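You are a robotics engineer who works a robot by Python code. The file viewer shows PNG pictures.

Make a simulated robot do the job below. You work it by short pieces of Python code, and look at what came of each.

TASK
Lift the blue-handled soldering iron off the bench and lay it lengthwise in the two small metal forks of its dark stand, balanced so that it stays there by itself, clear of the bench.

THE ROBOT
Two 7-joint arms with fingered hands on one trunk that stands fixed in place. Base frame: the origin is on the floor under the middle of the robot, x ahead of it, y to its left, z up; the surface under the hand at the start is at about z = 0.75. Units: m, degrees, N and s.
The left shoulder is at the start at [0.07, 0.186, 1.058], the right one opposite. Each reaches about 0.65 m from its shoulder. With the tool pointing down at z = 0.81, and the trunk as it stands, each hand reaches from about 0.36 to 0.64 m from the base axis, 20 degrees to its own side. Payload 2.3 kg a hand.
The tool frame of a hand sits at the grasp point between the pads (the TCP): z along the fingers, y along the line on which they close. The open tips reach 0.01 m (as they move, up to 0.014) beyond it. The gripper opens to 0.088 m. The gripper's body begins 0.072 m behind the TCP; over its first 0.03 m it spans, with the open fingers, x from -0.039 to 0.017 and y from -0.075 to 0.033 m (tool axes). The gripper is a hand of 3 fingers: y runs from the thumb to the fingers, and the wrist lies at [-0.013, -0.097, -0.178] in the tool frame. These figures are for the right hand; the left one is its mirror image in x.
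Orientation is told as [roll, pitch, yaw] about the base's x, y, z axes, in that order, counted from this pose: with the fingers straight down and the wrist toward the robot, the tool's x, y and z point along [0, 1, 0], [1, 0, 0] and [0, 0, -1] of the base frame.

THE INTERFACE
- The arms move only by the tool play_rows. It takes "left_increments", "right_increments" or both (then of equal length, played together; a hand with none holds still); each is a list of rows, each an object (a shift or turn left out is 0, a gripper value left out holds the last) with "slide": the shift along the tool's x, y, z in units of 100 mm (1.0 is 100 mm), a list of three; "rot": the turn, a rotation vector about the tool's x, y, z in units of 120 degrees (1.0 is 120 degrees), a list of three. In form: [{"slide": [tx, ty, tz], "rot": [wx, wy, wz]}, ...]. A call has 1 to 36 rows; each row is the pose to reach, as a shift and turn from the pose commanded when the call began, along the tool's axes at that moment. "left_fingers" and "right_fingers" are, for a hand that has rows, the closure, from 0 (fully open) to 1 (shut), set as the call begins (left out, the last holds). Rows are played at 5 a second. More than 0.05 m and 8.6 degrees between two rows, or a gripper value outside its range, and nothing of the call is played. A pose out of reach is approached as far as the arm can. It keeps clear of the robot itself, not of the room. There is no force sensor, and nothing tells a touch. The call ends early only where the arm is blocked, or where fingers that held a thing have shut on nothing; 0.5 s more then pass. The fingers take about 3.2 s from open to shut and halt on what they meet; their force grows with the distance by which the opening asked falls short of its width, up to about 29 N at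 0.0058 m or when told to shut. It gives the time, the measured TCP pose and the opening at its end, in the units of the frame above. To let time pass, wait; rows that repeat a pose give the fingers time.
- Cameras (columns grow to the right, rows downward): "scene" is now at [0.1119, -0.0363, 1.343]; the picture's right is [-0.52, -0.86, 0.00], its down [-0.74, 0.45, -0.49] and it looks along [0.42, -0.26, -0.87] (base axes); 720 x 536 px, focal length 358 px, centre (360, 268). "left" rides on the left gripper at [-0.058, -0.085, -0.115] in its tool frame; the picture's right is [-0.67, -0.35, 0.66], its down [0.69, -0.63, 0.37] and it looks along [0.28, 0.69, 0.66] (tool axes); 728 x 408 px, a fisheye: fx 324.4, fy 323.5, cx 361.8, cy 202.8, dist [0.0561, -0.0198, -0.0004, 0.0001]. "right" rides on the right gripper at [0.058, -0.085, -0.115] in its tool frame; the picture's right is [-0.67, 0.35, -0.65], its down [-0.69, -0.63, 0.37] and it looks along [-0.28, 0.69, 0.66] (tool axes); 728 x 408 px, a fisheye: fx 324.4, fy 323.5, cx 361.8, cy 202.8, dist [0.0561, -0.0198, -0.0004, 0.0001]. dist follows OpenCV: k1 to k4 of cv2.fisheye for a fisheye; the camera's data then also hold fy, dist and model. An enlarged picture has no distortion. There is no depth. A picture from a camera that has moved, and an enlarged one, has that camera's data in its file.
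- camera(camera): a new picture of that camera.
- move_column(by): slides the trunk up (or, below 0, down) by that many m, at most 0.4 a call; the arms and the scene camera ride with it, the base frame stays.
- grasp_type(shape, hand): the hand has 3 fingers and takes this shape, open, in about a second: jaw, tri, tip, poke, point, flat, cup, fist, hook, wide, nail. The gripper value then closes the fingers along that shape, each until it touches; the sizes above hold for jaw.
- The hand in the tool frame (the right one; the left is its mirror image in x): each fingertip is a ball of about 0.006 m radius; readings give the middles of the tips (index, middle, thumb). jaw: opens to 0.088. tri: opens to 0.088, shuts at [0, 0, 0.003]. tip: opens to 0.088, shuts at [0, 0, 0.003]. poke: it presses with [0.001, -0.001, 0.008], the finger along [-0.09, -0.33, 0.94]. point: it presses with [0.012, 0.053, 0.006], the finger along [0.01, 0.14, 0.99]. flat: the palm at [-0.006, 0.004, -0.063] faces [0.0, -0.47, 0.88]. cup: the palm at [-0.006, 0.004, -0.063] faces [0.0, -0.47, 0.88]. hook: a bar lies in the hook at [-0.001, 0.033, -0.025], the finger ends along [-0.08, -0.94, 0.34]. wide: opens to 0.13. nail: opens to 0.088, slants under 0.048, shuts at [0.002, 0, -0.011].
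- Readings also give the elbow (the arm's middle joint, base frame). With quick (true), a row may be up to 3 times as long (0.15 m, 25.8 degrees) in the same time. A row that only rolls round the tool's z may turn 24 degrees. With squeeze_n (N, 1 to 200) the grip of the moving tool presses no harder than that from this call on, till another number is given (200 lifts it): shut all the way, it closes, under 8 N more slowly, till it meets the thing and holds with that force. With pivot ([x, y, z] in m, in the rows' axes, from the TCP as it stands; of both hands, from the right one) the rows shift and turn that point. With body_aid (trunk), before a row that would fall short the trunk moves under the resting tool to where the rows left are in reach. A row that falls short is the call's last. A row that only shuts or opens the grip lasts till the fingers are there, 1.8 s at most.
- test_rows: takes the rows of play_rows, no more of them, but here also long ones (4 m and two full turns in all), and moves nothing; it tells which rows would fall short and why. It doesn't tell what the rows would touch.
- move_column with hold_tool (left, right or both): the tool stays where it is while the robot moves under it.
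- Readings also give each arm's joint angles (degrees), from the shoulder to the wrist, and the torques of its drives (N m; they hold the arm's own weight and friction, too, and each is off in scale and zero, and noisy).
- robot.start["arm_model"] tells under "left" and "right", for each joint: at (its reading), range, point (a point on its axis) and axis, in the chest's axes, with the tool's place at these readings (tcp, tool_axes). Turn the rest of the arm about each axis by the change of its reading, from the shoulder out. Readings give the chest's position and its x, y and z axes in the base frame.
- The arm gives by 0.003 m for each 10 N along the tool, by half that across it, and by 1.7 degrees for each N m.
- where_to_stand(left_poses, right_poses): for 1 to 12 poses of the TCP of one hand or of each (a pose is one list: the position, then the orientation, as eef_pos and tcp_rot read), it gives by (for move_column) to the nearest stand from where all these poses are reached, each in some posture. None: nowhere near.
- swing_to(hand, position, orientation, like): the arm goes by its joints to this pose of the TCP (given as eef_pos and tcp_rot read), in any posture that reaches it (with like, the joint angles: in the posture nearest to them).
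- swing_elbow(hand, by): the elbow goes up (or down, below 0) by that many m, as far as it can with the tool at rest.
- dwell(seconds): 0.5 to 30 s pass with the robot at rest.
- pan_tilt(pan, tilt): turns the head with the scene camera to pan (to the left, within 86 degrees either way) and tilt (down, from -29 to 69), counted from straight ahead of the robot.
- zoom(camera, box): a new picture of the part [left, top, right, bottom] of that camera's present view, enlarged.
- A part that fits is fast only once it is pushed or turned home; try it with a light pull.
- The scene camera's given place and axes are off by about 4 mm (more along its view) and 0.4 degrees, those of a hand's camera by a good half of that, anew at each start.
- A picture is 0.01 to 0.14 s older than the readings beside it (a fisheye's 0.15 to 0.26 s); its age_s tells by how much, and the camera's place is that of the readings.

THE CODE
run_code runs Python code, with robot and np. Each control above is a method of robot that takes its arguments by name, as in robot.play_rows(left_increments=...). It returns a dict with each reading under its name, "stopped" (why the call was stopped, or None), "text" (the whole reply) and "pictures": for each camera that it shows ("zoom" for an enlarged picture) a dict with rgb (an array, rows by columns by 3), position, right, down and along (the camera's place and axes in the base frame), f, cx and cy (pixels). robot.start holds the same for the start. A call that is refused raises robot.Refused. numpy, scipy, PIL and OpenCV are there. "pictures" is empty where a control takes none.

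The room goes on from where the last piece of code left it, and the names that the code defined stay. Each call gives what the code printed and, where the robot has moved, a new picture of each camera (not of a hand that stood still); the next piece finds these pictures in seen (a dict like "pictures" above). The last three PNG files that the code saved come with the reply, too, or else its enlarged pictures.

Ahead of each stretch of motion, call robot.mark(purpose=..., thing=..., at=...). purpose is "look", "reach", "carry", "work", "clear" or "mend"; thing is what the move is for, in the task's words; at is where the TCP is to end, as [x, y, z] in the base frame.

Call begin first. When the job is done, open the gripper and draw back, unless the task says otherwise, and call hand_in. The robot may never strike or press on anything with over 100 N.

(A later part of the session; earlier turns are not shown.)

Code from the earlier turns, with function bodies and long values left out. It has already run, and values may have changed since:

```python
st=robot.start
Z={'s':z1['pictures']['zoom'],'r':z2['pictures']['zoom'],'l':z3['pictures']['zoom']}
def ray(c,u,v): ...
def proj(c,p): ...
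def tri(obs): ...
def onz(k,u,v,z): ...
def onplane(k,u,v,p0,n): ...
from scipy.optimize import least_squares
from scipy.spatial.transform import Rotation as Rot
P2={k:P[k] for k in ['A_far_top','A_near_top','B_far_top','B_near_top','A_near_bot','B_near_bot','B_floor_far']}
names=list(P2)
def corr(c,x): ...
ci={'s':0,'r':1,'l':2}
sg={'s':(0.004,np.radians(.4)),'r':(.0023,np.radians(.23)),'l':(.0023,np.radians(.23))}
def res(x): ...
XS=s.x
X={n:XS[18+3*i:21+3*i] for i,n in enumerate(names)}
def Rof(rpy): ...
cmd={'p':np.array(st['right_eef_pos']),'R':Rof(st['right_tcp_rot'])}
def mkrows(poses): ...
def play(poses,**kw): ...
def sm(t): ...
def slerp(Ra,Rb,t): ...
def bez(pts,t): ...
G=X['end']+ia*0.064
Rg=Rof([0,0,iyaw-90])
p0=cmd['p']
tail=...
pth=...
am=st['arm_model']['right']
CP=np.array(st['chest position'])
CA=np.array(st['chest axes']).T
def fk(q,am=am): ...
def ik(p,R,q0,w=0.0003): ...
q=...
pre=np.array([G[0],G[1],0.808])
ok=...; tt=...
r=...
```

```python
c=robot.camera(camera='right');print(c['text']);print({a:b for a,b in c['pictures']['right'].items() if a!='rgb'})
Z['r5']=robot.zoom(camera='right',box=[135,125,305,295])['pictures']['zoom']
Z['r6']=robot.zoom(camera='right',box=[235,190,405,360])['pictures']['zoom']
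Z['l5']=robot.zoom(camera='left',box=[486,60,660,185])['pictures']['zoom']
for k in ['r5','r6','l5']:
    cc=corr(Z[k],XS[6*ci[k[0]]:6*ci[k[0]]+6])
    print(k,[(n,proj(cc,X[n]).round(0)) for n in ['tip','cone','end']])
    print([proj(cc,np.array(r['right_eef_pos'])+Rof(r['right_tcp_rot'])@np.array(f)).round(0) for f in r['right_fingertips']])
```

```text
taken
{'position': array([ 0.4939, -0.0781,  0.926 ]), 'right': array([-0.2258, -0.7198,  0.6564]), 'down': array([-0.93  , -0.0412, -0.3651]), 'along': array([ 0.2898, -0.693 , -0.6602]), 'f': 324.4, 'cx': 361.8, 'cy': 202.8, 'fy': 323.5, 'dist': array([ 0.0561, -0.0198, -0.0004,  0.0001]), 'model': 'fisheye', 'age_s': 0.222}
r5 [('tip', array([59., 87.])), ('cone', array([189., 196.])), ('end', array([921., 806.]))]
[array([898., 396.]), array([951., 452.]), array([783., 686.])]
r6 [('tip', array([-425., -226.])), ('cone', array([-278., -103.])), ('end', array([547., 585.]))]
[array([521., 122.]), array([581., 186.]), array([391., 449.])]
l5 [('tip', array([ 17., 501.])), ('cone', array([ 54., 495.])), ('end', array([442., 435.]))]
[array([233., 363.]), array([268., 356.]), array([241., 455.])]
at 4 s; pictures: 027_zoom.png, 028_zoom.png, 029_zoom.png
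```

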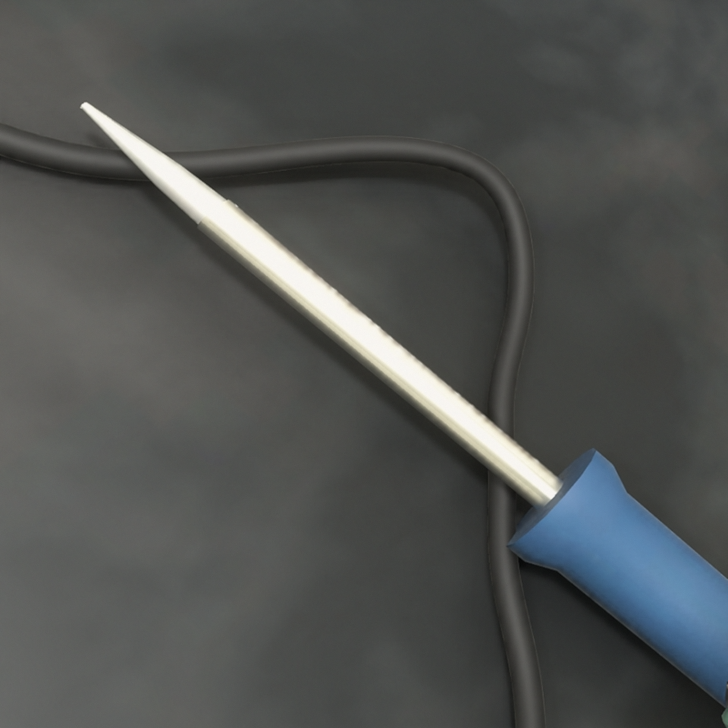

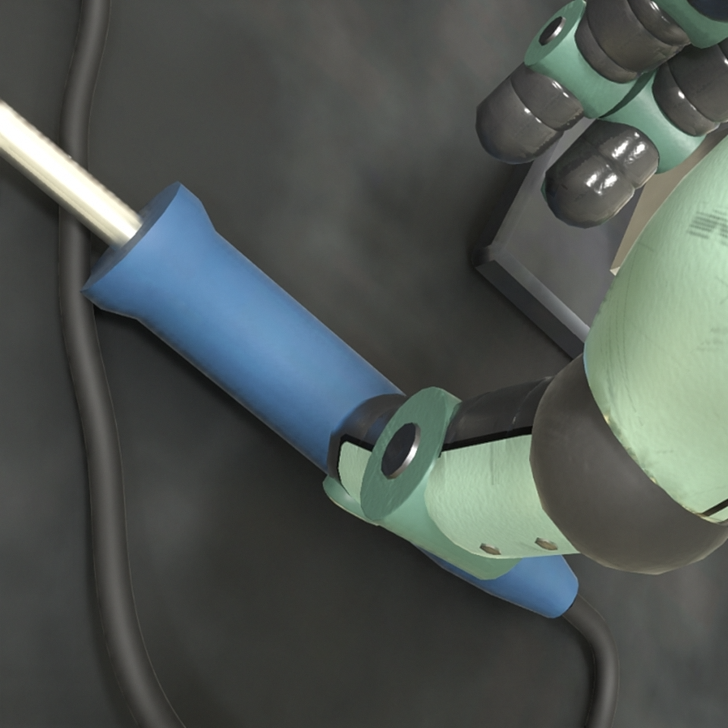

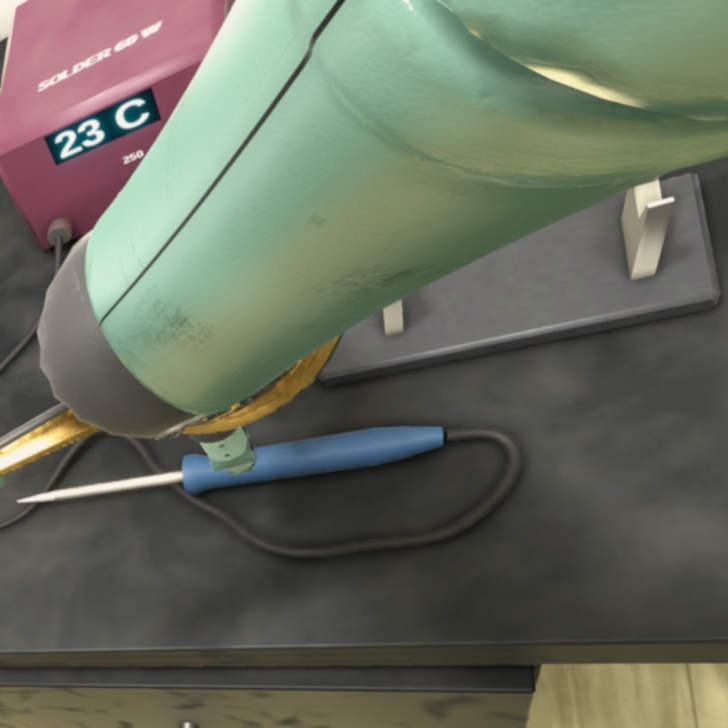

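```python
def corr(c,x):
    M=np.array([c['right'],c['down'],c['along']]).T;d=dict(c)
    d['position']=np.array(c['position'])+M@x[:3]
    M2=M@Rot.from_rotvec(x[3:6]).as_matrix()
    d['right'],d['down'],d['along']=M2.T
    return d
P2['tip']+= [('r5',83,105)]
P2['cone']+=[('r5',215,212)]
P2['end']+=[('r6',563,598)]
P2['collar']=[('r5',552,497),('r6',131,237),('s3',322,226.5),('l3',236,399)]
P2['base_NL']=[('s2',97,360),('r2',164,91),('l2',53,558),('r6',487,252)]
tipsobs=[(np.array(r['right_eef_pos'])+Rof(r['right_tcp_rot'])@np.array(r['right_fingertips'][i]),'r6',uv) for i,uv in [(0,(514,125)),(1,(585,188))]]
def bundle():
    global names,XS,X
    names=list(P2)
    def res(x):
        r=[];X={n:x[18+3*i:21+3*i] for i,n in enumerate(names)}
        for n in names:
            for k,u,v in P2[n]:
                c=corr(Z[k],x[6*ci[k[0]]:6*ci[k[0]]+6]);r+=list((proj(c,X[n])-[u,v])/(2.5 if int(k[1:])>=5 else 1.2)/(2 if n in('collar','base_NL') else 1))
        for p,k,uv in tipsobs: r+=list((proj(corr(Z[k],x[6:12]),p)-uv)/5)
        for k,i in ci.items():
            r+=list(x[6*i:6*i+3]/sg[k][0]*1.5)+list(x[6*i+3:6*i+6]/sg[k][1]*1.5)
        for g in [['sp1','sp2','sp3','sp4','sp5'],['pcb1','pcb2','pcb3','pcb4'],['A_far_top','A_near_top'],['B_far_top','B_near_top'],['A_near_bot','B_near_bot']]:
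            for n in g[1:]: r.append((X[n][2]-X[g[0]][2])/0.0002)
        return np.array(r)
    x0=np.r_[np.zeros(18),np.concatenate([tri(P2[n])[0] for n in names])]
    s=least_squares(res,x0,x_scale=0.001);print(s.cost,len(s.fun),len(x0))
    XS=s.x;print(XS[:18].reshape(3,6))
    X={n:XS[18+3*i:21+3*i] for i,n in enumerate(names)}
    for n in names:print(n,X[n])
bundle()
```

```text
19.624848911518338 150 81
[[ 0.0006 -0.0005  0.0023 -0.0028  0.001  -0.0005]
 [ 0.0026  0.0006 -0.0046  0.0006  0.0002  0.0012]
 [ 0.0015 -0.0006  0.0027 -0.0023 -0.0007 -0.0022]]
A_far_top [ 0.5404 -0.2826  0.8049]
A_near_top [ 0.5186 -0.2611  0.8049]
B_far_top [ 0.4875 -0.3347  0.7995]
B_near_top [ 0.4663 -0.3136  0.7995]
A_near_bot [ 0.5179 -0.2605  0.7594]
B_near_bot [ 0.4656 -0.3129  0.7594]
B_floor_far [ 0.4822 -0.3297  0.7857]
tip [ 0.5961 -0.0982  0.7577]
cone [ 0.5802 -0.1137  0.7586]
end [ 0.4655 -0.2288  0.7588]
sp1 [ 0.2637 -0.3578  0.7503]
sp2 [ 0.2564 -0.352   0.7503]
sp3 [ 0.241  -0.3979  0.7503]
sp4 [ 0.2351 -0.406   0.7503]
sp5 [ 0.274  -0.4101  0.7503]
pcb1 [ 0.3829 -0.3195  0.7571]
pcb2 [ 0.3336 -0.369   0.7571]
pcb3 [ 0.2981 -0.3337  0.7571]
pcb4 [ 0.3474 -0.2843  0.7571]
collar [ 0.5324 -0.1592  0.7613]
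base_NL [ 0.5266 -0.2315  0.7575]
at 4 s; pictures: none, as the robot has not moved
```

```python
ia=X['tip']-X['end'];ia/=np.linalg.norm(ia);iyaw=np.degrees(np.arctan2(ia[1],ia[0]))
G=X['end']+ia*0.065;print(G,iyaw)
cmd['p']=np.array(r['right_eef_pos'])
g=np.array([G[0],G[1],0.7615]);a=cmd['p'].copy()
robot.mark(purpose='reach',thing='blue-handled soldering iron',at=list(map(float,g)))
r=play([(bez([a,g+[0,0,0.025],g],sm(t)),Rg) for t in np.linspace(0,1,7)[1:]])
Z['r7']=robot.zoom(camera='right',box=[235,160,425,350])['pictures']['zoom']
Z['l7']=robot.zoom(camera='left',box=[520,100,630,180])['pictures']['zoom']
Z['s7']=robot.zoom(camera='scene',box=[258,195,358,270])['pictures']['zoom']
def cz(k): return corr(Z[k],XS[6*ci[k[0]]:6*ci[k[0]]+6])
for k in ['r7','l7','s7']:
    cc=cz(k)
    print(k,Z[k]['position'],[(n,proj(cc,X[n]).round(0)) for n in ['collar','end']],proj(cc,G))
    print([proj(cc,np.array(r['right_eef_pos'])+Rof(r['right_tcp_rot'])@np.array(f)).round(0) for f in r['right_fingertips']])
```

```text
[ 0.5114 -0.1829  0.7584] 44.984818113364724
stopped None
time 5.6
right_eef_pos [0.5114, -0.182, 0.7608]
right_tcp_rot [-0.1, -0.1, -44.7]
right_width 0.0387
right_fingertips [[0.0043, 0.0253, 0.0029], [-0.0088, 0.0248, 0.0031], [0.0, -0.0258, 0.0015]]
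right_joint angles [106.6, -15.0, -5.2, 71.8, -59.5, -26.0, 112.2]
right_joint torques [5.22, -0.1, 0.12, -1.24, 0.07, 0.0, -0.05]
right_elbow [0.286, -0.1296, 1.0982]
chest position [0.0051, 0.0008, 1.0578]
r7 [ 0.4918 -0.0799  0.8744] [('collar', array([268., 206.])), ('end', array([713., 619.]))] [426.781  355.6794]
[array([464., 216.]), array([519., 274.]), array([345., 512.])]
l7 [ 0.2919 -0.0453  1.1657] [('collar', array([155., 412.])), ('end', array([597., 344.]))] [284.3818 392.3783]
[array([265., 325.]), array([320., 317.]), array([280., 472.])]
s7 [ 0.1135 -0.0343  1.3424] [('collar', array([327., 225.])), ('end', array([665., 294.]))] [438.2692 247.8577]
[array([447., 176.]), array([491., 187.]), array([408., 323.])]
at 6 s; pictures: scene, right, 031_zoom.png, 032_zoom.png, 033_zoom.png
```

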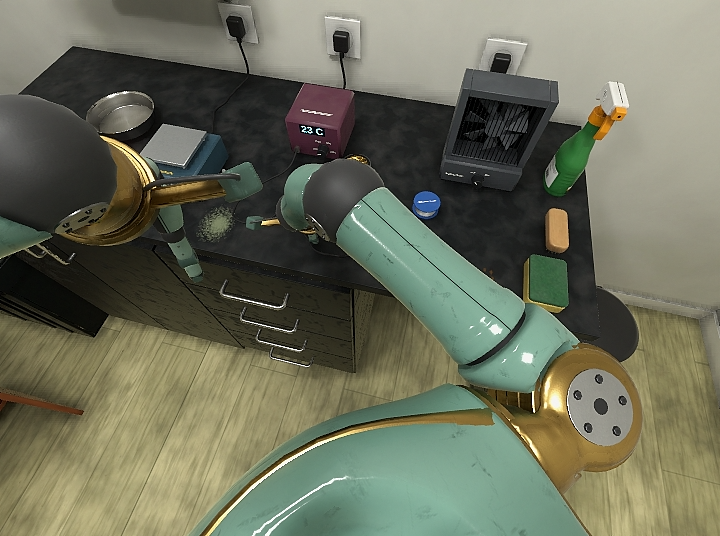

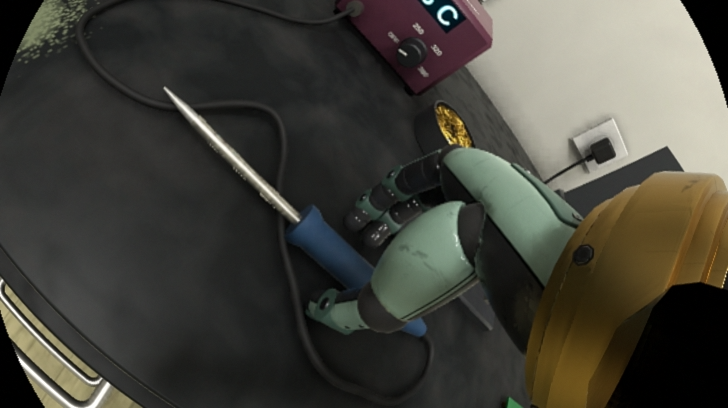

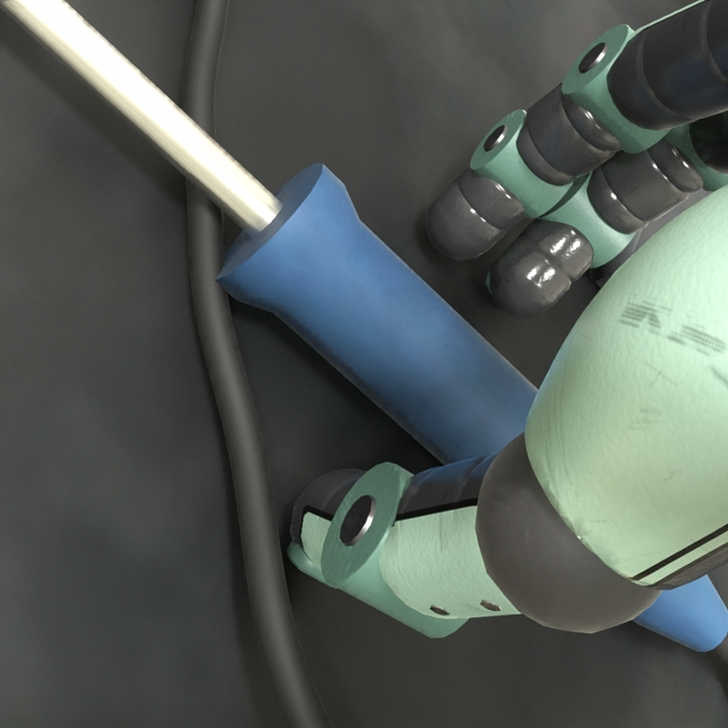

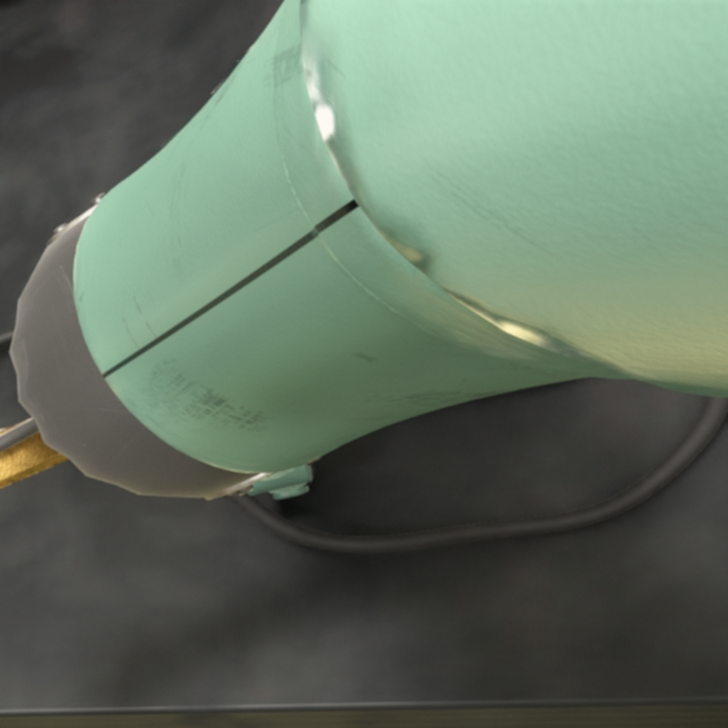

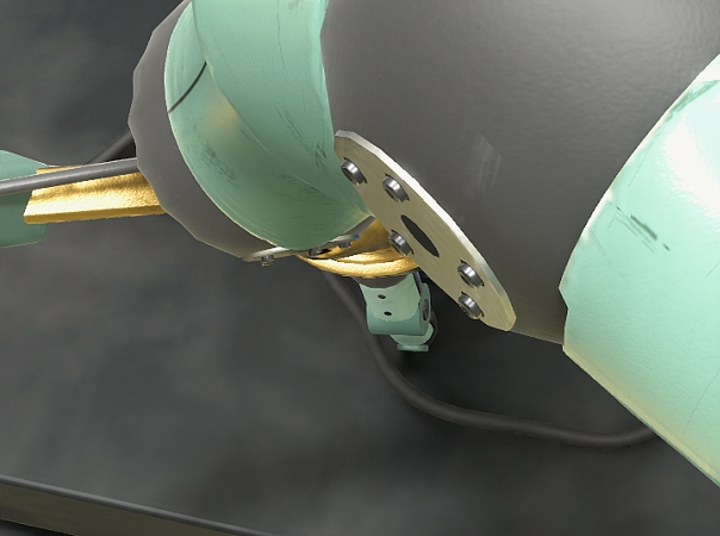

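```python
r=play([(g,Rg)],right_fingers=1.0,squeeze_n=14)
Z['r8']=robot.zoom(camera='right',box=[235,160,425,350])['pictures']['zoom']
```

```text
stopped None
time 7.6
right_eef_pos [0.5102, -0.1825, 0.7601]
right_tcp_rot [0.0, -0.3, -44.8]
right_width 0.0093
right_fingertips [[0.005, 0.0107, 0.0042], [-0.0097, 0.0111, 0.0029], [0.0004, -0.0122, 0.002]]
right_joint angles [106.5, -14.9, -5.2, 71.5, -59.5, -26.1, 112.1]
right_joint torques [3.92, -0.49, 0.3, -0.5, 0.15, 0.01, -0.07]
right_elbow [0.286, -0.1296, 1.0982]
chest position [0.0048, 0.0005, 1.0577]
at 8 s; pictures: scene, right, 036_zoom.png
```

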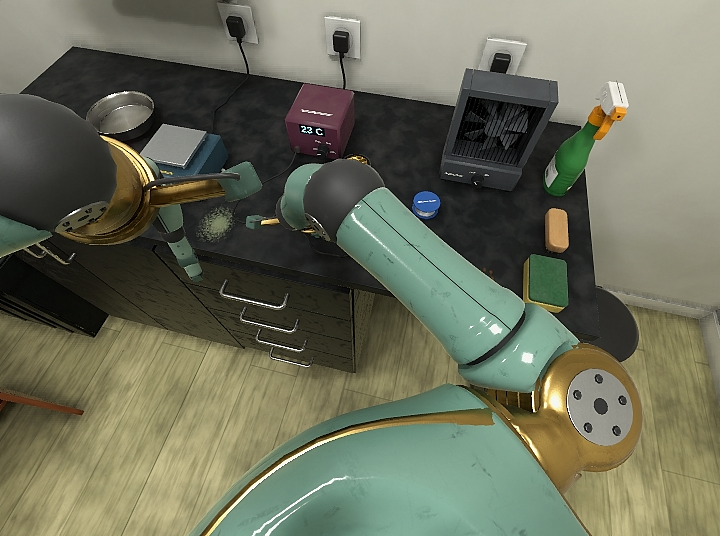

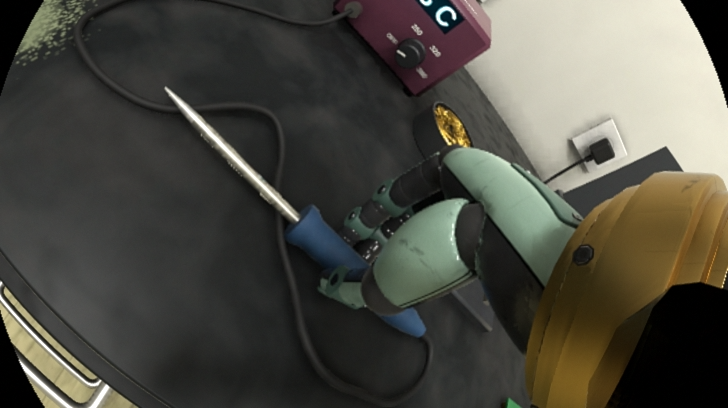

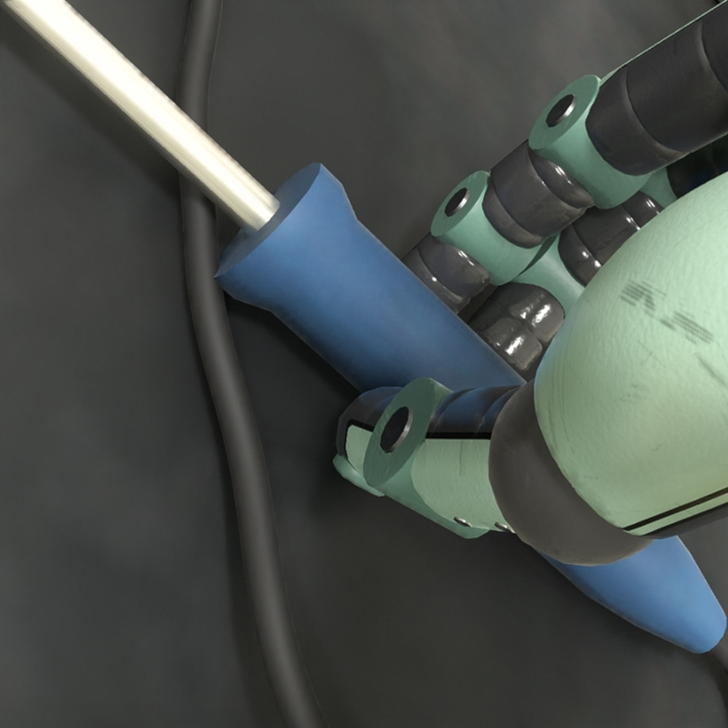

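```python
Z['r9']=robot.zoom(camera='right',box=[150,75,330,255])['pictures']['zoom']
Z['r10']=robot.zoom(camera='right',box=[300,200,400,300])['pictures']['zoom']
# camera in the tool frame
def toolcam(k):
    c=dict(Z[k]);M=np.array([st['pictures']['right'][a] for a in ['right','down','along']]).T
    Mt=Rof(st['right_tcp_rot']).T@M
    c['right'],c['down'],c['along']=Mt.T;c['position']=np.array([0.058,-0.085,-0.115]);return c
for k,ft in [('r7',[[0.0043, 0.0253, 0.0029], [-0.0088, 0.0248, 0.0031], [0.0, -0.0258, 0.0015]]),('r8',r['right_fingertips']),('r10',r['right_fingertips'])]:
    c=toolcam(k);print(k,c['f'],[(proj(c,f).round(0),round(c['f']*0.006/((f-c['position'])@c['along']),1)) for f in ft])
def angw(k,a,b):
    c=toolcam(k);d1=ray(c,*a)[1];d2=ray(c,*b)[1];return np.arccos(d1@d2),(d1+d2)/np.linalg.norm(d1+d2)
w6,d6=angw('r6',(180,181),(82,291));w8,d8=angw('r8',(320,162),(215,276));print(w6,w8)
D=w6*np.linalg.norm(cz('r6')['position']-(X['end']+ia*0.0965));print('collar dia',D)
print('collar in tool',toolcam('r8')['position']+d8*D/w8)
for zz in [-0.004,0,0.004,0.008]:
    o=toolcam('r8')['position'];print(o+d8*(zz-o[2])/d8[2])
```

```text
r7 1126.1 [(array([472., 225.]), np.float64(39.8)), (array([527., 285.]), np.float64(39.0)), (array([349., 532.]), np.float64(50.2))]
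r8 1126.1 [(array([425., 294.]), np.float64(42.1)), (array([501., 355.]), np.float64(41.2)), (array([391., 440.]), np.float64(46.8))]
r10 2272.6 [(array([317., 297.]), np.float64(85.0)), (array([470., 421.]), np.float64(83.2)), (array([248., 592.]), np.float64(94.5))]
0.10606227154207082 0.13261192833725705
collar dia 0.020810157497524278
collar in tool [0.0286 0.0057 0.0096]
[ 0.0318 -0.0042 -0.004 ]
[ 0.0308 -0.0013  0.    ]
[0.0299 0.0016 0.004 ]
[0.0289 0.0045 0.008 ]
at 8 s; pictures: 038_zoom.png, 039_zoom.png
```

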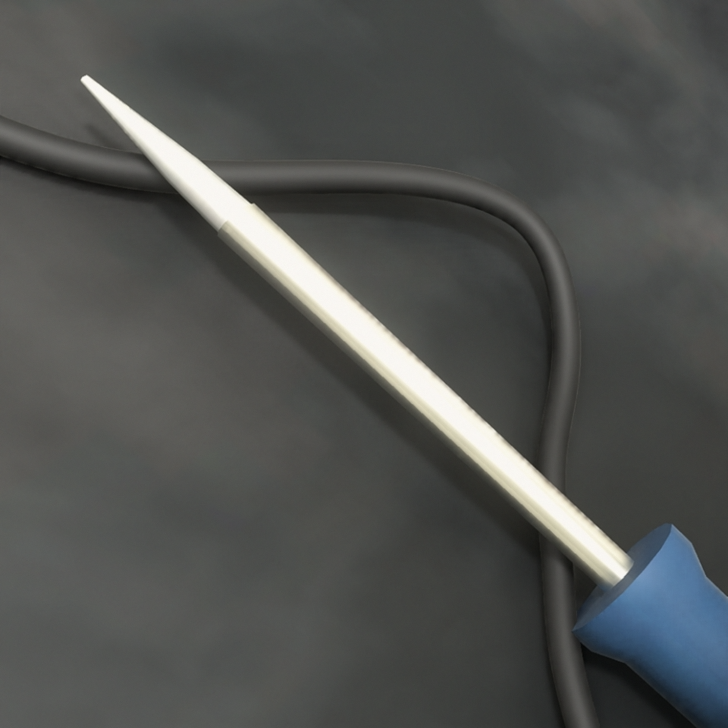

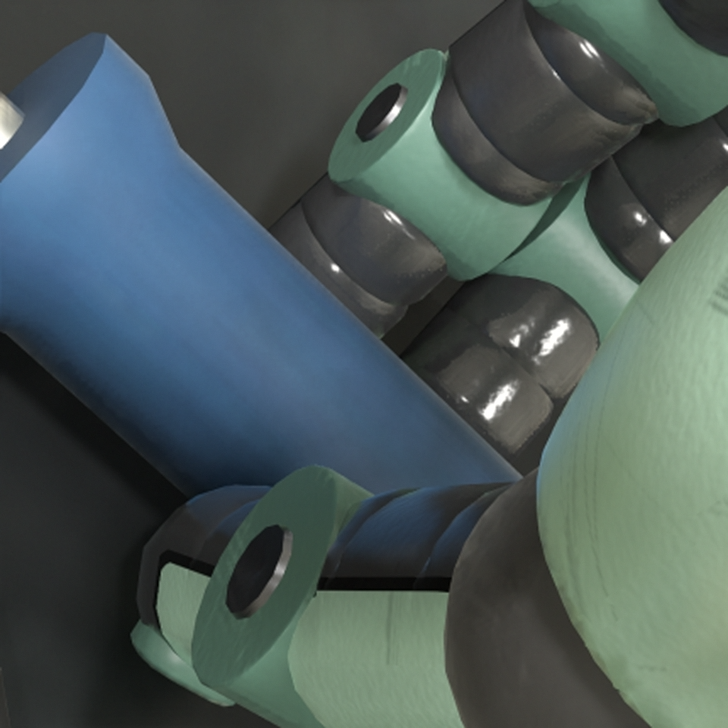

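```python
A=(X['A_far_top']+X['A_near_top'])/2;B=(X['B_far_top']+X['B_near_top'])/2
ax=A-B;ax[2]=0;ax/=np.linalg.norm(ax);syaw=np.degrees(np.arctan2(ax[1],ax[0]));lat=np.array([ax[1],-ax[0],0]);print(A,B,syaw)
PL=A-ax*0.043;PL[2]=0.795
robot.mark(purpose='carry',thing='blue-handled soldering iron',at=list(map(float,PL)))
up=g+np.array([0,0,0.05])+0.004*lat-0.006*ax
r=play([(bez([g,g+[0,0,0.03],up],sm(t)),Rg) for t in np.linspace(0,1,8)[1:]])
Z['r11']=robot.zoom(camera='right',box=[150,75,330,255])['pictures']['zoom']
Z['r12']=robot.zoom(camera='right',box=[235,160,425,350])['pictures']['zoom']
```

```text
[ 0.5295 -0.2719  0.8049] [ 0.4769 -0.3241  0.7995] 44.84180925328367
stopped None
time 9.3
right_eef_pos [0.5093, -0.1909, 0.8106]
right_tcp_rot [0.0, 0.0, -44.8]
right_width 0.0089
right_fingertips [[0.0048, 0.0105, 0.004], [-0.0097, 0.0111, 0.0029], [0.0003, -0.0129, 0.0028]]
right_joint angles [117.6, -11.3, -0.3, 79.6, -60.4, -28.4, 108.1]
right_joint torques [6.63, 0.77, -0.54, -2.17, -0.15, -0.19, -0.01]
right_elbow [0.2782, -0.1399, 1.1404]
chest position [0.0058, 0.0015, 1.0586]
at 9 s; pictures: scene, right, 041_zoom.png, 042_zoom.png
```

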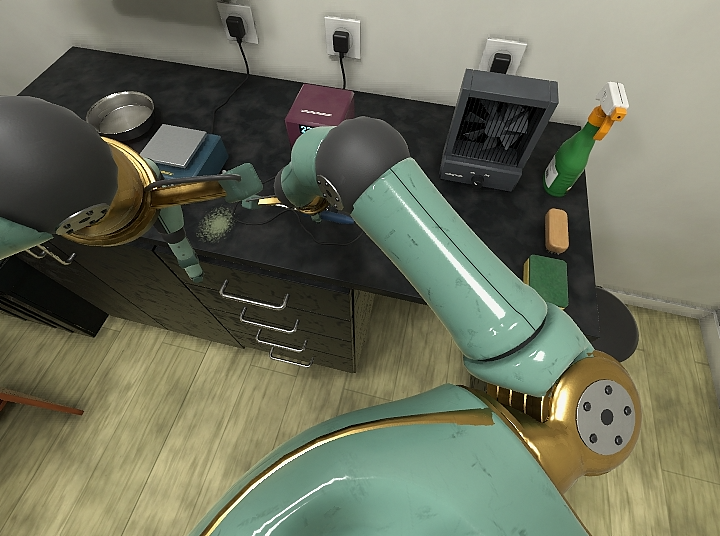

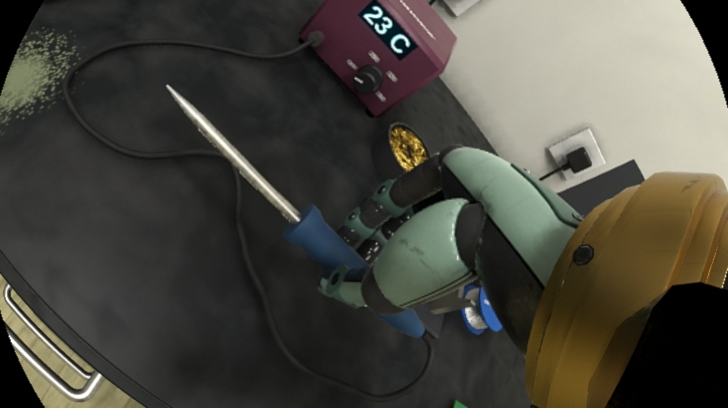

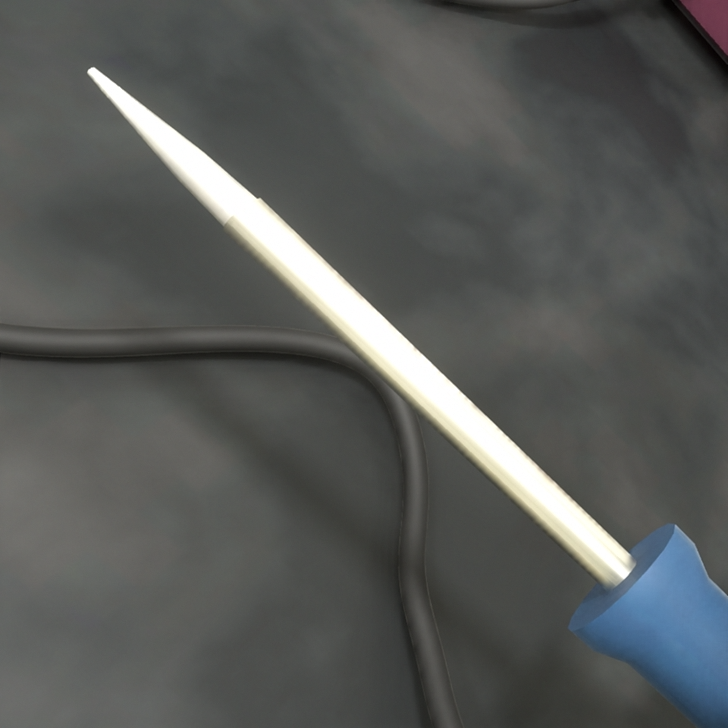

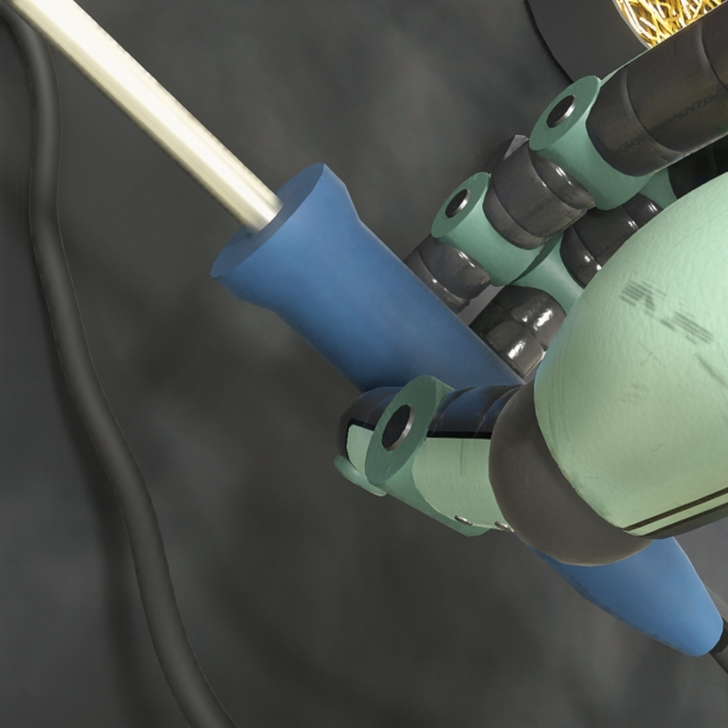

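```python
hov=PL.copy();hov[2]=0.822
a=cmd['p'].copy()
pt=[(bez([a,a+[0,-0.015,0.045],hov+[0,0.01,0.035],hov],sm(t)),Rg) for t in np.linspace(0,1,13)[1:]]
print(np.array([[(p-A)@lat,(p-A)@ax,p[2]] for p,R in pt]))
tt=robot.test_rows(right_increments=mkrows(pt))['text'];print(tt)
if 'every row' in tt:
    r=play(pt)
    Z['r13']=robot.zoom(camera='right',box=[235,180,425,370])['pictures']['zoom']
    Z['l13']=robot.zoom(camera='left',box=[540,25,700,165])['pictures']['zoom']
    Z['s13']=robot.zoom(camera='scene',box=[295,155,435,260])['pictures']['zoom']
```

```text
[[-0.0711  0.0433  0.8141]
 [-0.0688  0.0407  0.8208]
 [-0.064   0.0352  0.8294]
 [-0.0564  0.026   0.8377]
 [-0.0462  0.0135  0.8439]
 [-0.0346 -0.0008  0.8468]
 [-0.0231 -0.015   0.8459]
 [-0.0134 -0.0271  0.8419]
 [-0.0064 -0.0356  0.8358]
 [-0.0023 -0.0405  0.8292]
 [-0.0005 -0.0425  0.824 ]
 [ 0.     -0.043   0.822 ]]
every row is in reach
right fingertips at the last pose, as now bent (base frame): [[0.51, -0.306, 0.816], [0.5, -0.317, 0.817], [0.49, -0.293, 0.817]]
stopped None
time 12.6
right_eef_pos [0.499, -0.3025, 0.8196]
right_tcp_rot [0.0, 0.1, -44.9]
right_width 0.0088
right_fingertips [[0.0048, 0.0105, 0.004], [-0.0097, 0.0111, 0.0029], [-0.001, -0.0128, 0.0026]]
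right_joint angles [120.4, 1.7, -12.1, 84.8, -64.8, -14.6, 100.4]
right_joint torques [6.61, -1.06, -0.79, -1.75, -0.07, -0.06, 0.06]
right_elbow [0.2769, -0.1948, 1.1563]
chest position [0.0054, -0.0004, 1.0569]
at 13 s; pictures: scene, right, 046_zoom.png, 047_zoom.png, 048_zoom.png
```

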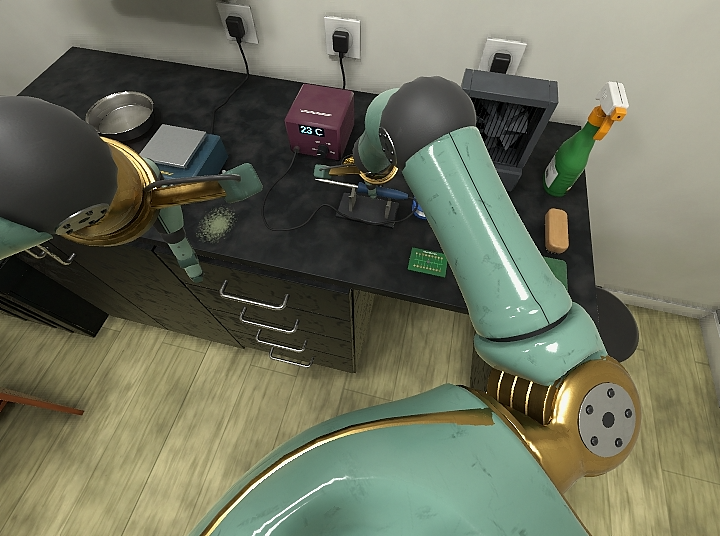

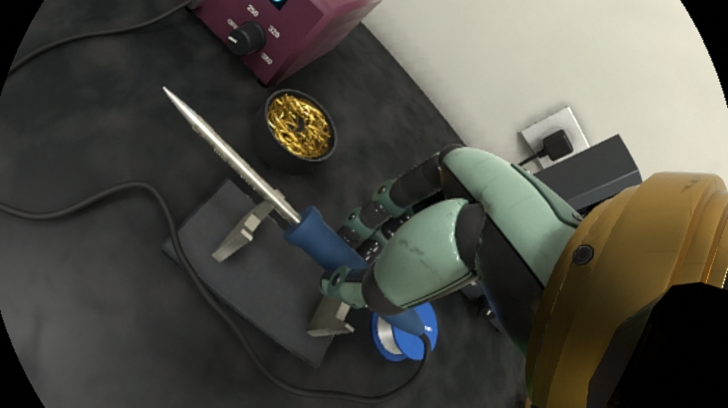

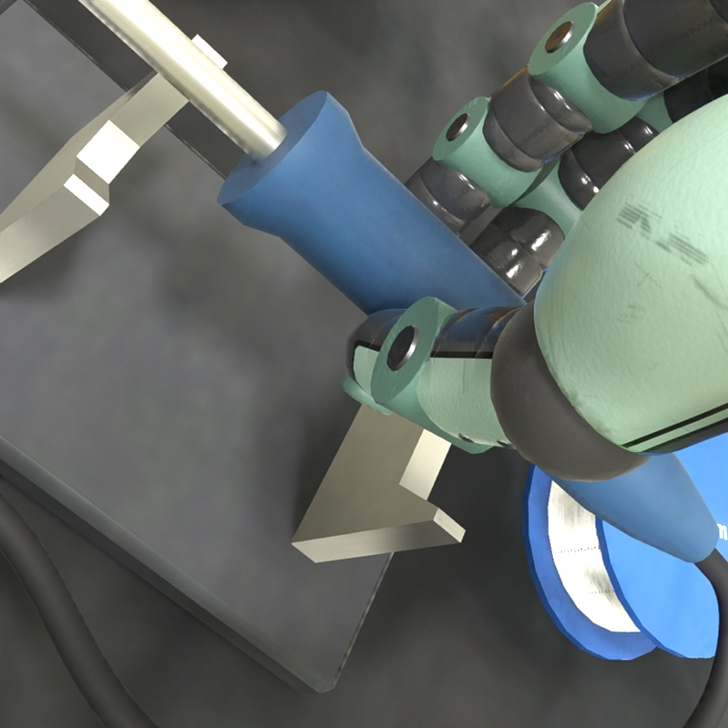

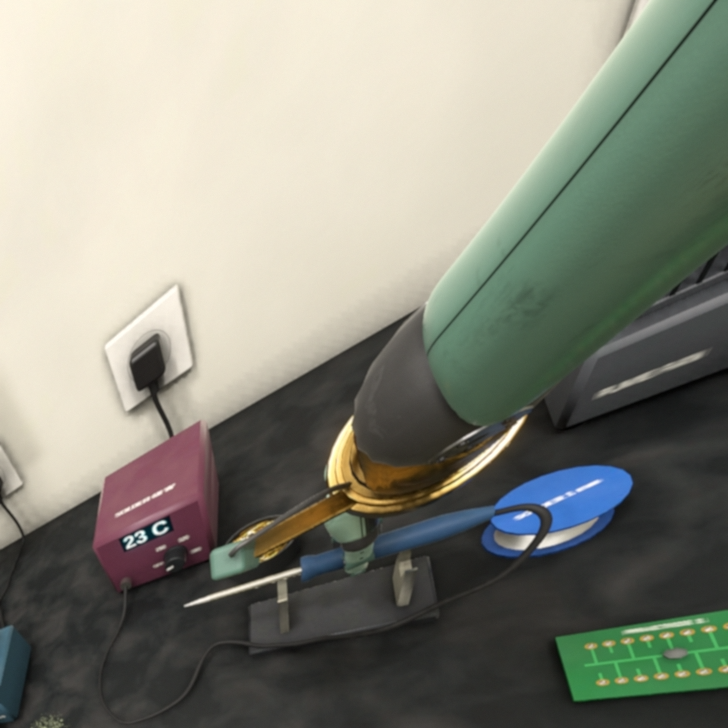

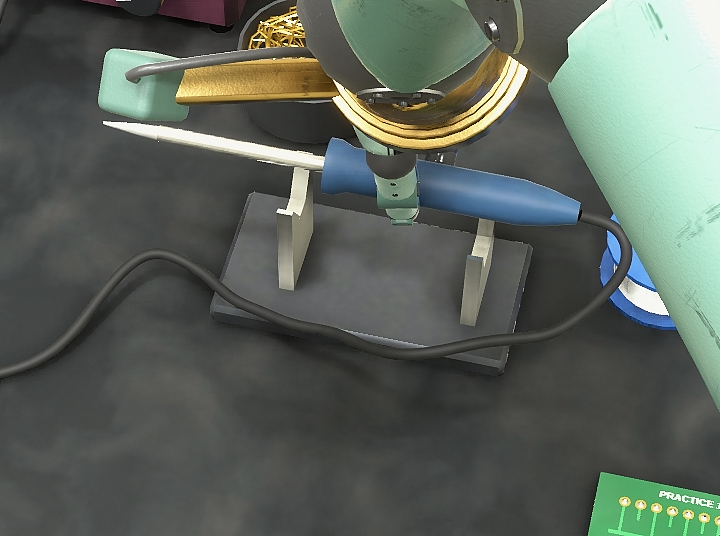

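```python
Z['r14']=robot.zoom(camera='right',box=[150,75,340,265])['pictures']['zoom']
Z['l14']=robot.zoom(camera='left',box=[550,40,700,120])['pictures']['zoom']
Z['s14']=robot.zoom(camera='scene',box=[310,160,415,238])['pictures']['zoom']
```

```text
at 13 s; pictures: 050_zoom.png, 051_zoom.png, 052_zoom.png
```

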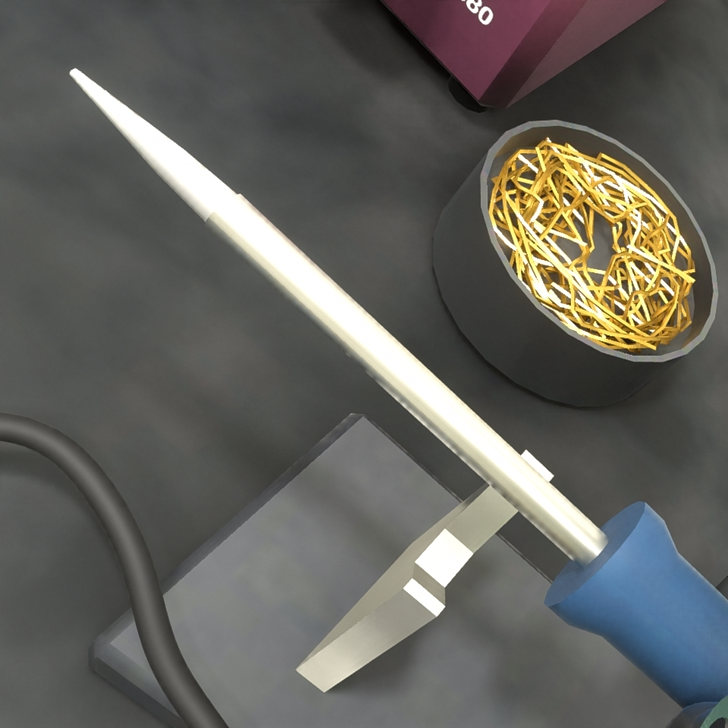

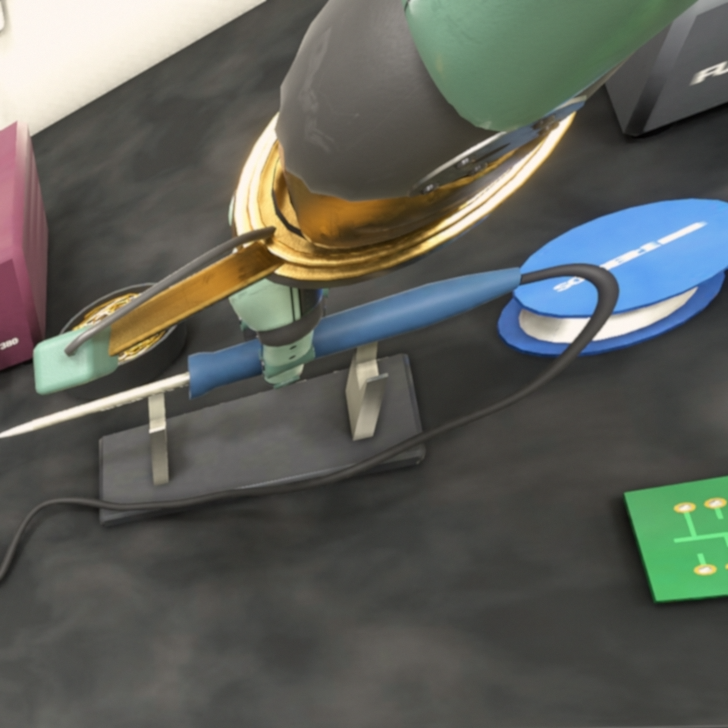

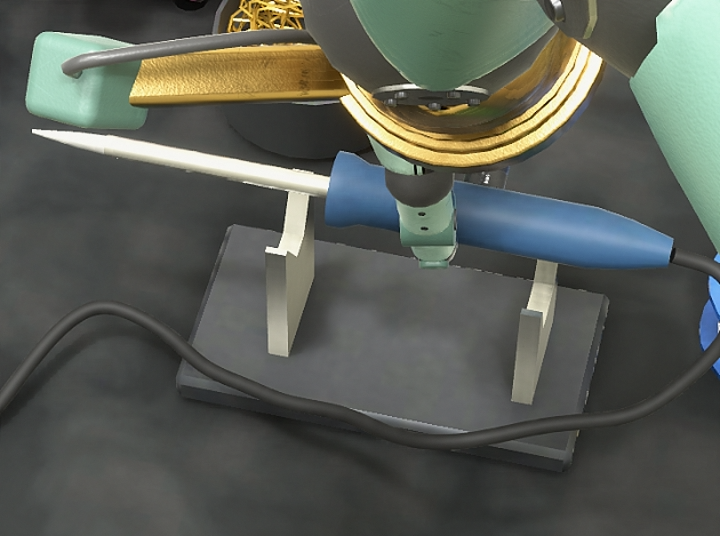

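```python
def align(obs):
    def f(x): return np.r_[np.concatenate([(proj(corr(cz(k),x),X[n])-[u,v])/1.5 for n,k,u,v in obs]),x[:3]/0.0015,x[3:]/0.002]
    s=least_squares(f,np.zeros(6),x_scale=0.001);print(s.x,s.fun.round(1));return s.x
xr=align([('A_near_top','r14',424,597),('A_near_bot','r14',310,680),('A_far_top','r14',538,466),('B_near_top','r13',449,525),('B_near_bot','r13',303,553)])
xs=align([('A_near_top','s14',275.5,249.5),('A_near_bot','s14',278,355.5),('B_near_top','s14',531,312),('B_near_bot','s14',522,403),('B_floor_far','s14',544,283)])
xl=align([('A_near_top','l14',157.5,429.5),('A_near_bot','l14',161.5,484),('B_near_top','l14',377.5,377),('B_near_bot','l14',363,438)])
for k,x in [('r13',xr),('r14',xr),('s14',xs),('l14',xl),('l13',xl)]: Z['c'+k]=corr(cz(k),x)
I={}
for n,o in {'tip':[('cr14',72,70),('cs14',32,131),('cl13',184,606)],'cone':[('cr14',224,207),('cs14',107,143.5)],'end':[('cr13',707,545),('cs14',672,253),('cl14',521,277)]}.items():
    p,e=tri(o);I[n]=p;print(n,p,e,'lat',(p-A)@lat,'ax',(p-A)@ax)
print(np.linalg.norm(I['tip']-I['end']))
p=onplane('cr14',598,553,I['cone'],lat);print('collar',(p-A)@ax,p)
p=onplane('cr14',444,558,A,lat);print('A floor',(p-A)@ax,p)
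```

```text
[-0.0006 -0.0023 -0.0002  0.001  -0.0002 -0.0003] [-0.   0.4  0.3  0.6 -0.2 -1.1 -0.1 -0.   0.  -0.2 -0.4 -1.5 -0.2  0.5
 -0.1 -0.2]
[ 0.0001  0.0001  0.0003  0.0001 -0.      0.0001] [ 0.   0.8 -0.  -0.7  0.2  0.1 -0.4 -0.6  0.2  0.3  0.   0.1  0.2  0.1
 -0.   0. ]
[ 0.0001  0.0002 -0.0001 -0.0001  0.0002  0.0002] [-0.1 -0.  -0.   0.  -0.   0.1  0.2 -0.   0.1  0.2 -0.1 -0.1  0.1  0.1]
tip [ 0.5827 -0.2191  0.8184] [np.float64(0.2), np.float64(0.7), np.float64(0.5)] lat 7.451277919264885e-05 ax 0.07499690926288861
cone [ 0.5717 -0.2366  0.8128] [np.float64(0.1), np.float64(0.1)] lat 0.00476755016471077 ax 0.05478572289302182
end [ 0.4528 -0.3501  0.8169] [np.float64(0.7), np.float64(0.6), np.float64(0.3)] lat 0.001415587277540049 ax -0.10953642005889297
0.18454379088633702
collar -0.014639244846646153 [ 0.5225 -0.2856  0.813 ]
A floor -7.007411674646713e-05 [ 0.5294 -0.2719  0.7903]
at 13 s; pictures: none, as the robot has not moved
```

```python
a=cmd['p'].copy();seat=a+np.array([0,0,-0.0238])-0.0003*lat
r=play([(a+(seat-a)*sm(t),Rg) for t in np.linspace(0,1,8)[1:]])
Z['r15']=robot.zoom(camera='right',box=[150,75,340,265])['pictures']['zoom']
Z['r16']=robot.zoom(camera='right',box=[235,180,425,370])['pictures']['zoom']
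Z['s15']=robot.zoom(camera='scene',box=[310,160,415,238])['pictures']['zoom']
```

```text
stopped None
time 14.5
right_eef_pos [0.4987, -0.3024, 0.7967]
right_tcp_rot [0.0, 0.0, -44.9]
right_width 0.0089
right_fingertips [[0.0048, 0.0105, 0.004], [-0.0097, 0.0111, 0.0029], [-0.001, -0.0128, 0.0026]]
right_joint angles [115.5, 0.2, -13.8, 82.7, -68.2, -12.2, 106.7]
right_joint torques [6.41, -0.08, -0.49, -1.93, 0.02, -0.16, -0.01]
right_elbow [0.2841, -0.1892, 1.1373]
chest position [0.0052, -0.0001, 1.0569]
at 14 s; pictures: scene, right, 054_zoom.png, 055_zoom.png, 056_zoom.png
```

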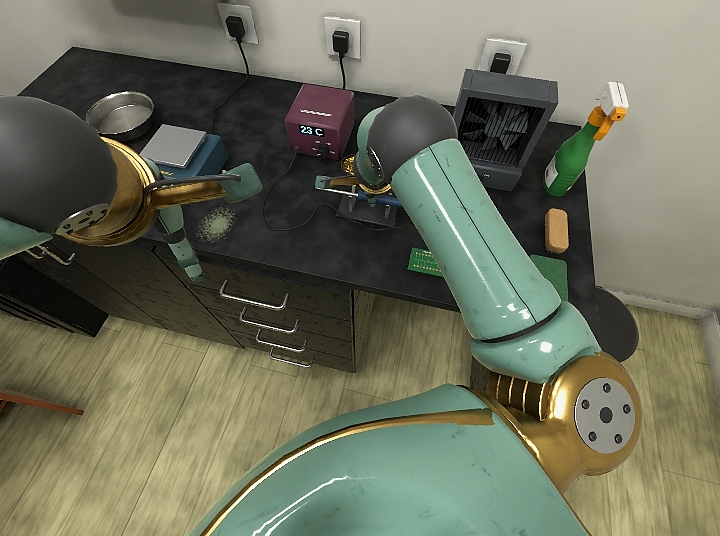

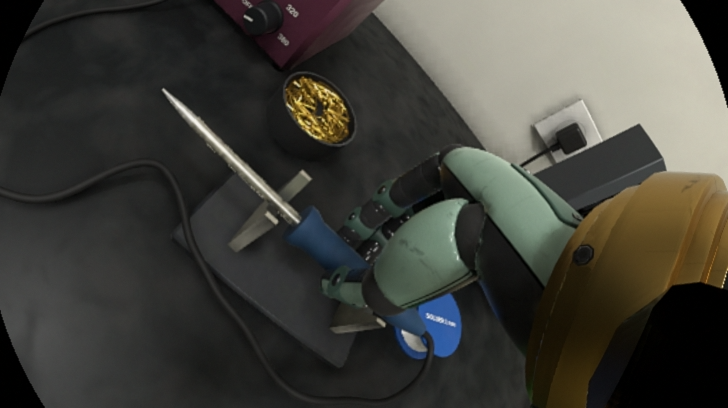

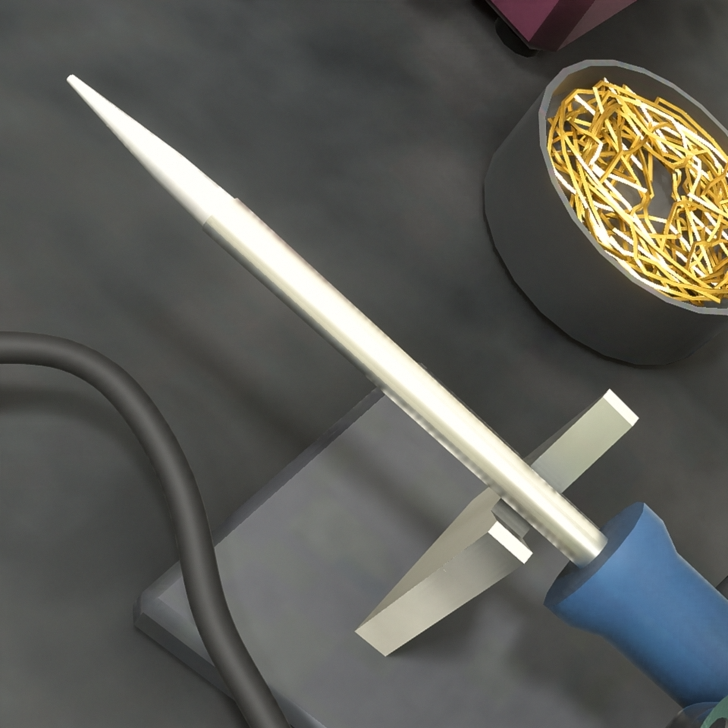

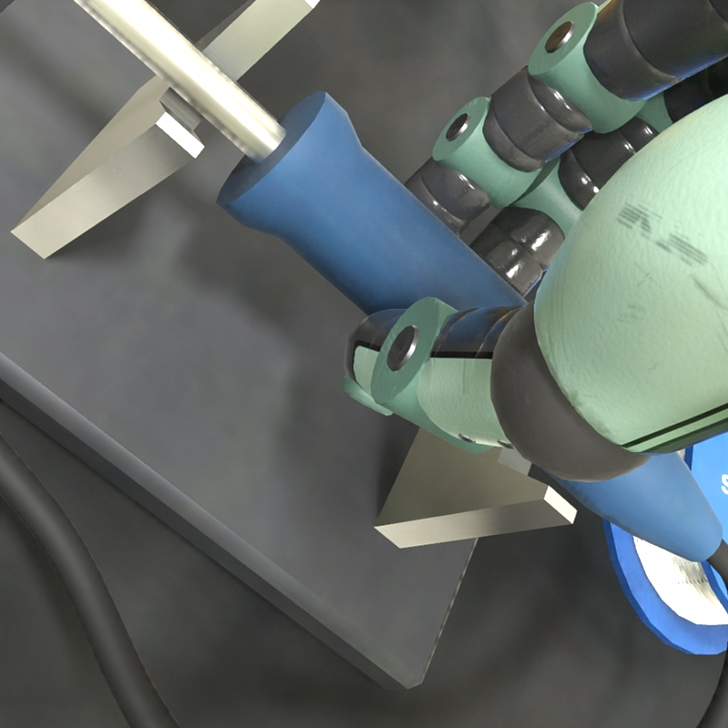

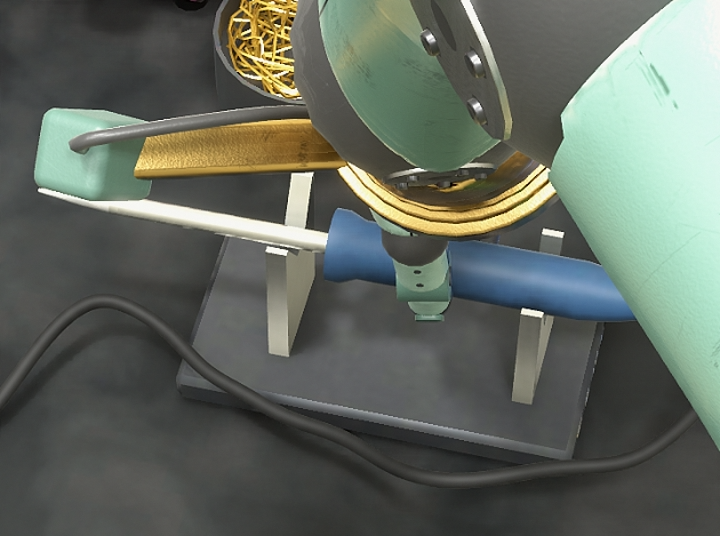

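```python
xr=align([('A_near_top','r15',510,542),('A_near_bot','r15',370,643),('A_far_top','r15',621,407),('B_near_top','r16',561,505),('B_near_bot','r16',387,537)])
xs=align([('A_near_top','s15',275.5,249.5),('A_near_bot','s15',278,355.5),('B_near_top','s15',531,312),('B_near_bot','s15',522,403),('B_far_top','s15',553,233)])
for k,x in [('r15',xr),('r16',xr),('s15',xs)]: Z['c'+k]=corr(cz(k),x)
for n,k,u,v in [('tip','cr15',69,77),('tip','cs15',37,189),('collar','cr15',598,554),('end','cr16',707,545)]:
    p=onplane(k,u,v,A,lat);print(n,(p-A)@ax,p[2])
```

```text
[-0.0006 -0.0005 -0.0008  0.0002 -0.0002 -0.0003] [-0.1  0.6  0.2  0.6  0.4 -1.3 -0.5 -0.4  0.1  0.4 -0.4 -0.3 -0.5  0.1
 -0.1 -0.1]
[ 0.0001  0.      0.0004  0.0002  0.     -0.0002] [ 0.2  0.9  0.1 -0.6  0.3  0.3 -0.3 -0.4 -0.4 -0.1  0.1  0.   0.3  0.1
  0.  -0.1]
tip 0.07673566457135601 0.7928878391690051
tip 0.07653211389368862 0.793211948886723
collar -0.012626841740791506 0.7948711103913992
end -0.1076815466475459 0.7953244520186807
at 14 s; pictures: none, as the robot has not moved
```

```python
back=seat+np.array([-0.035,-0.02,0.115])
robot.mark(purpose='clear',thing='blue-handled soldering iron',at=list(map(float,back)))
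s2=seat+[0,0,-0.0007]
r=play([(s2,Rg)],right_fingers=0.55)
Z['r17']=robot.zoom(camera='right',box=[150,75,450,375])['pictures']['zoom']
Z['s17']=robot.zoom(camera='scene',box=[310,160,415,238])['pictures']['zoom']
```

```text
stopped None
time 16.0
right_eef_pos [0.4982, -0.3021, 0.7956]
right_tcp_rot [-0.1, 0.1, -44.8]
right_width 0.0362
right_fingertips [[0.0052, 0.0263, 0.0029], [-0.0097, 0.0261, 0.004], [-0.0003, -0.0261, 0.0035]]
right_joint angles [115.3, -0.1, -14.3, 82.9, -68.3, -11.7, 107.2]
right_joint torques [6.65, -0.38, -0.79, -1.68, -0.06, -0.08, 0.04]
right_elbow [0.286, -0.1902, 1.1323]
chest position [0.0053, -0.0002, 1.0569]
at 16 s; pictures: scene, right, 059_zoom.png, 060_zoom.png
```

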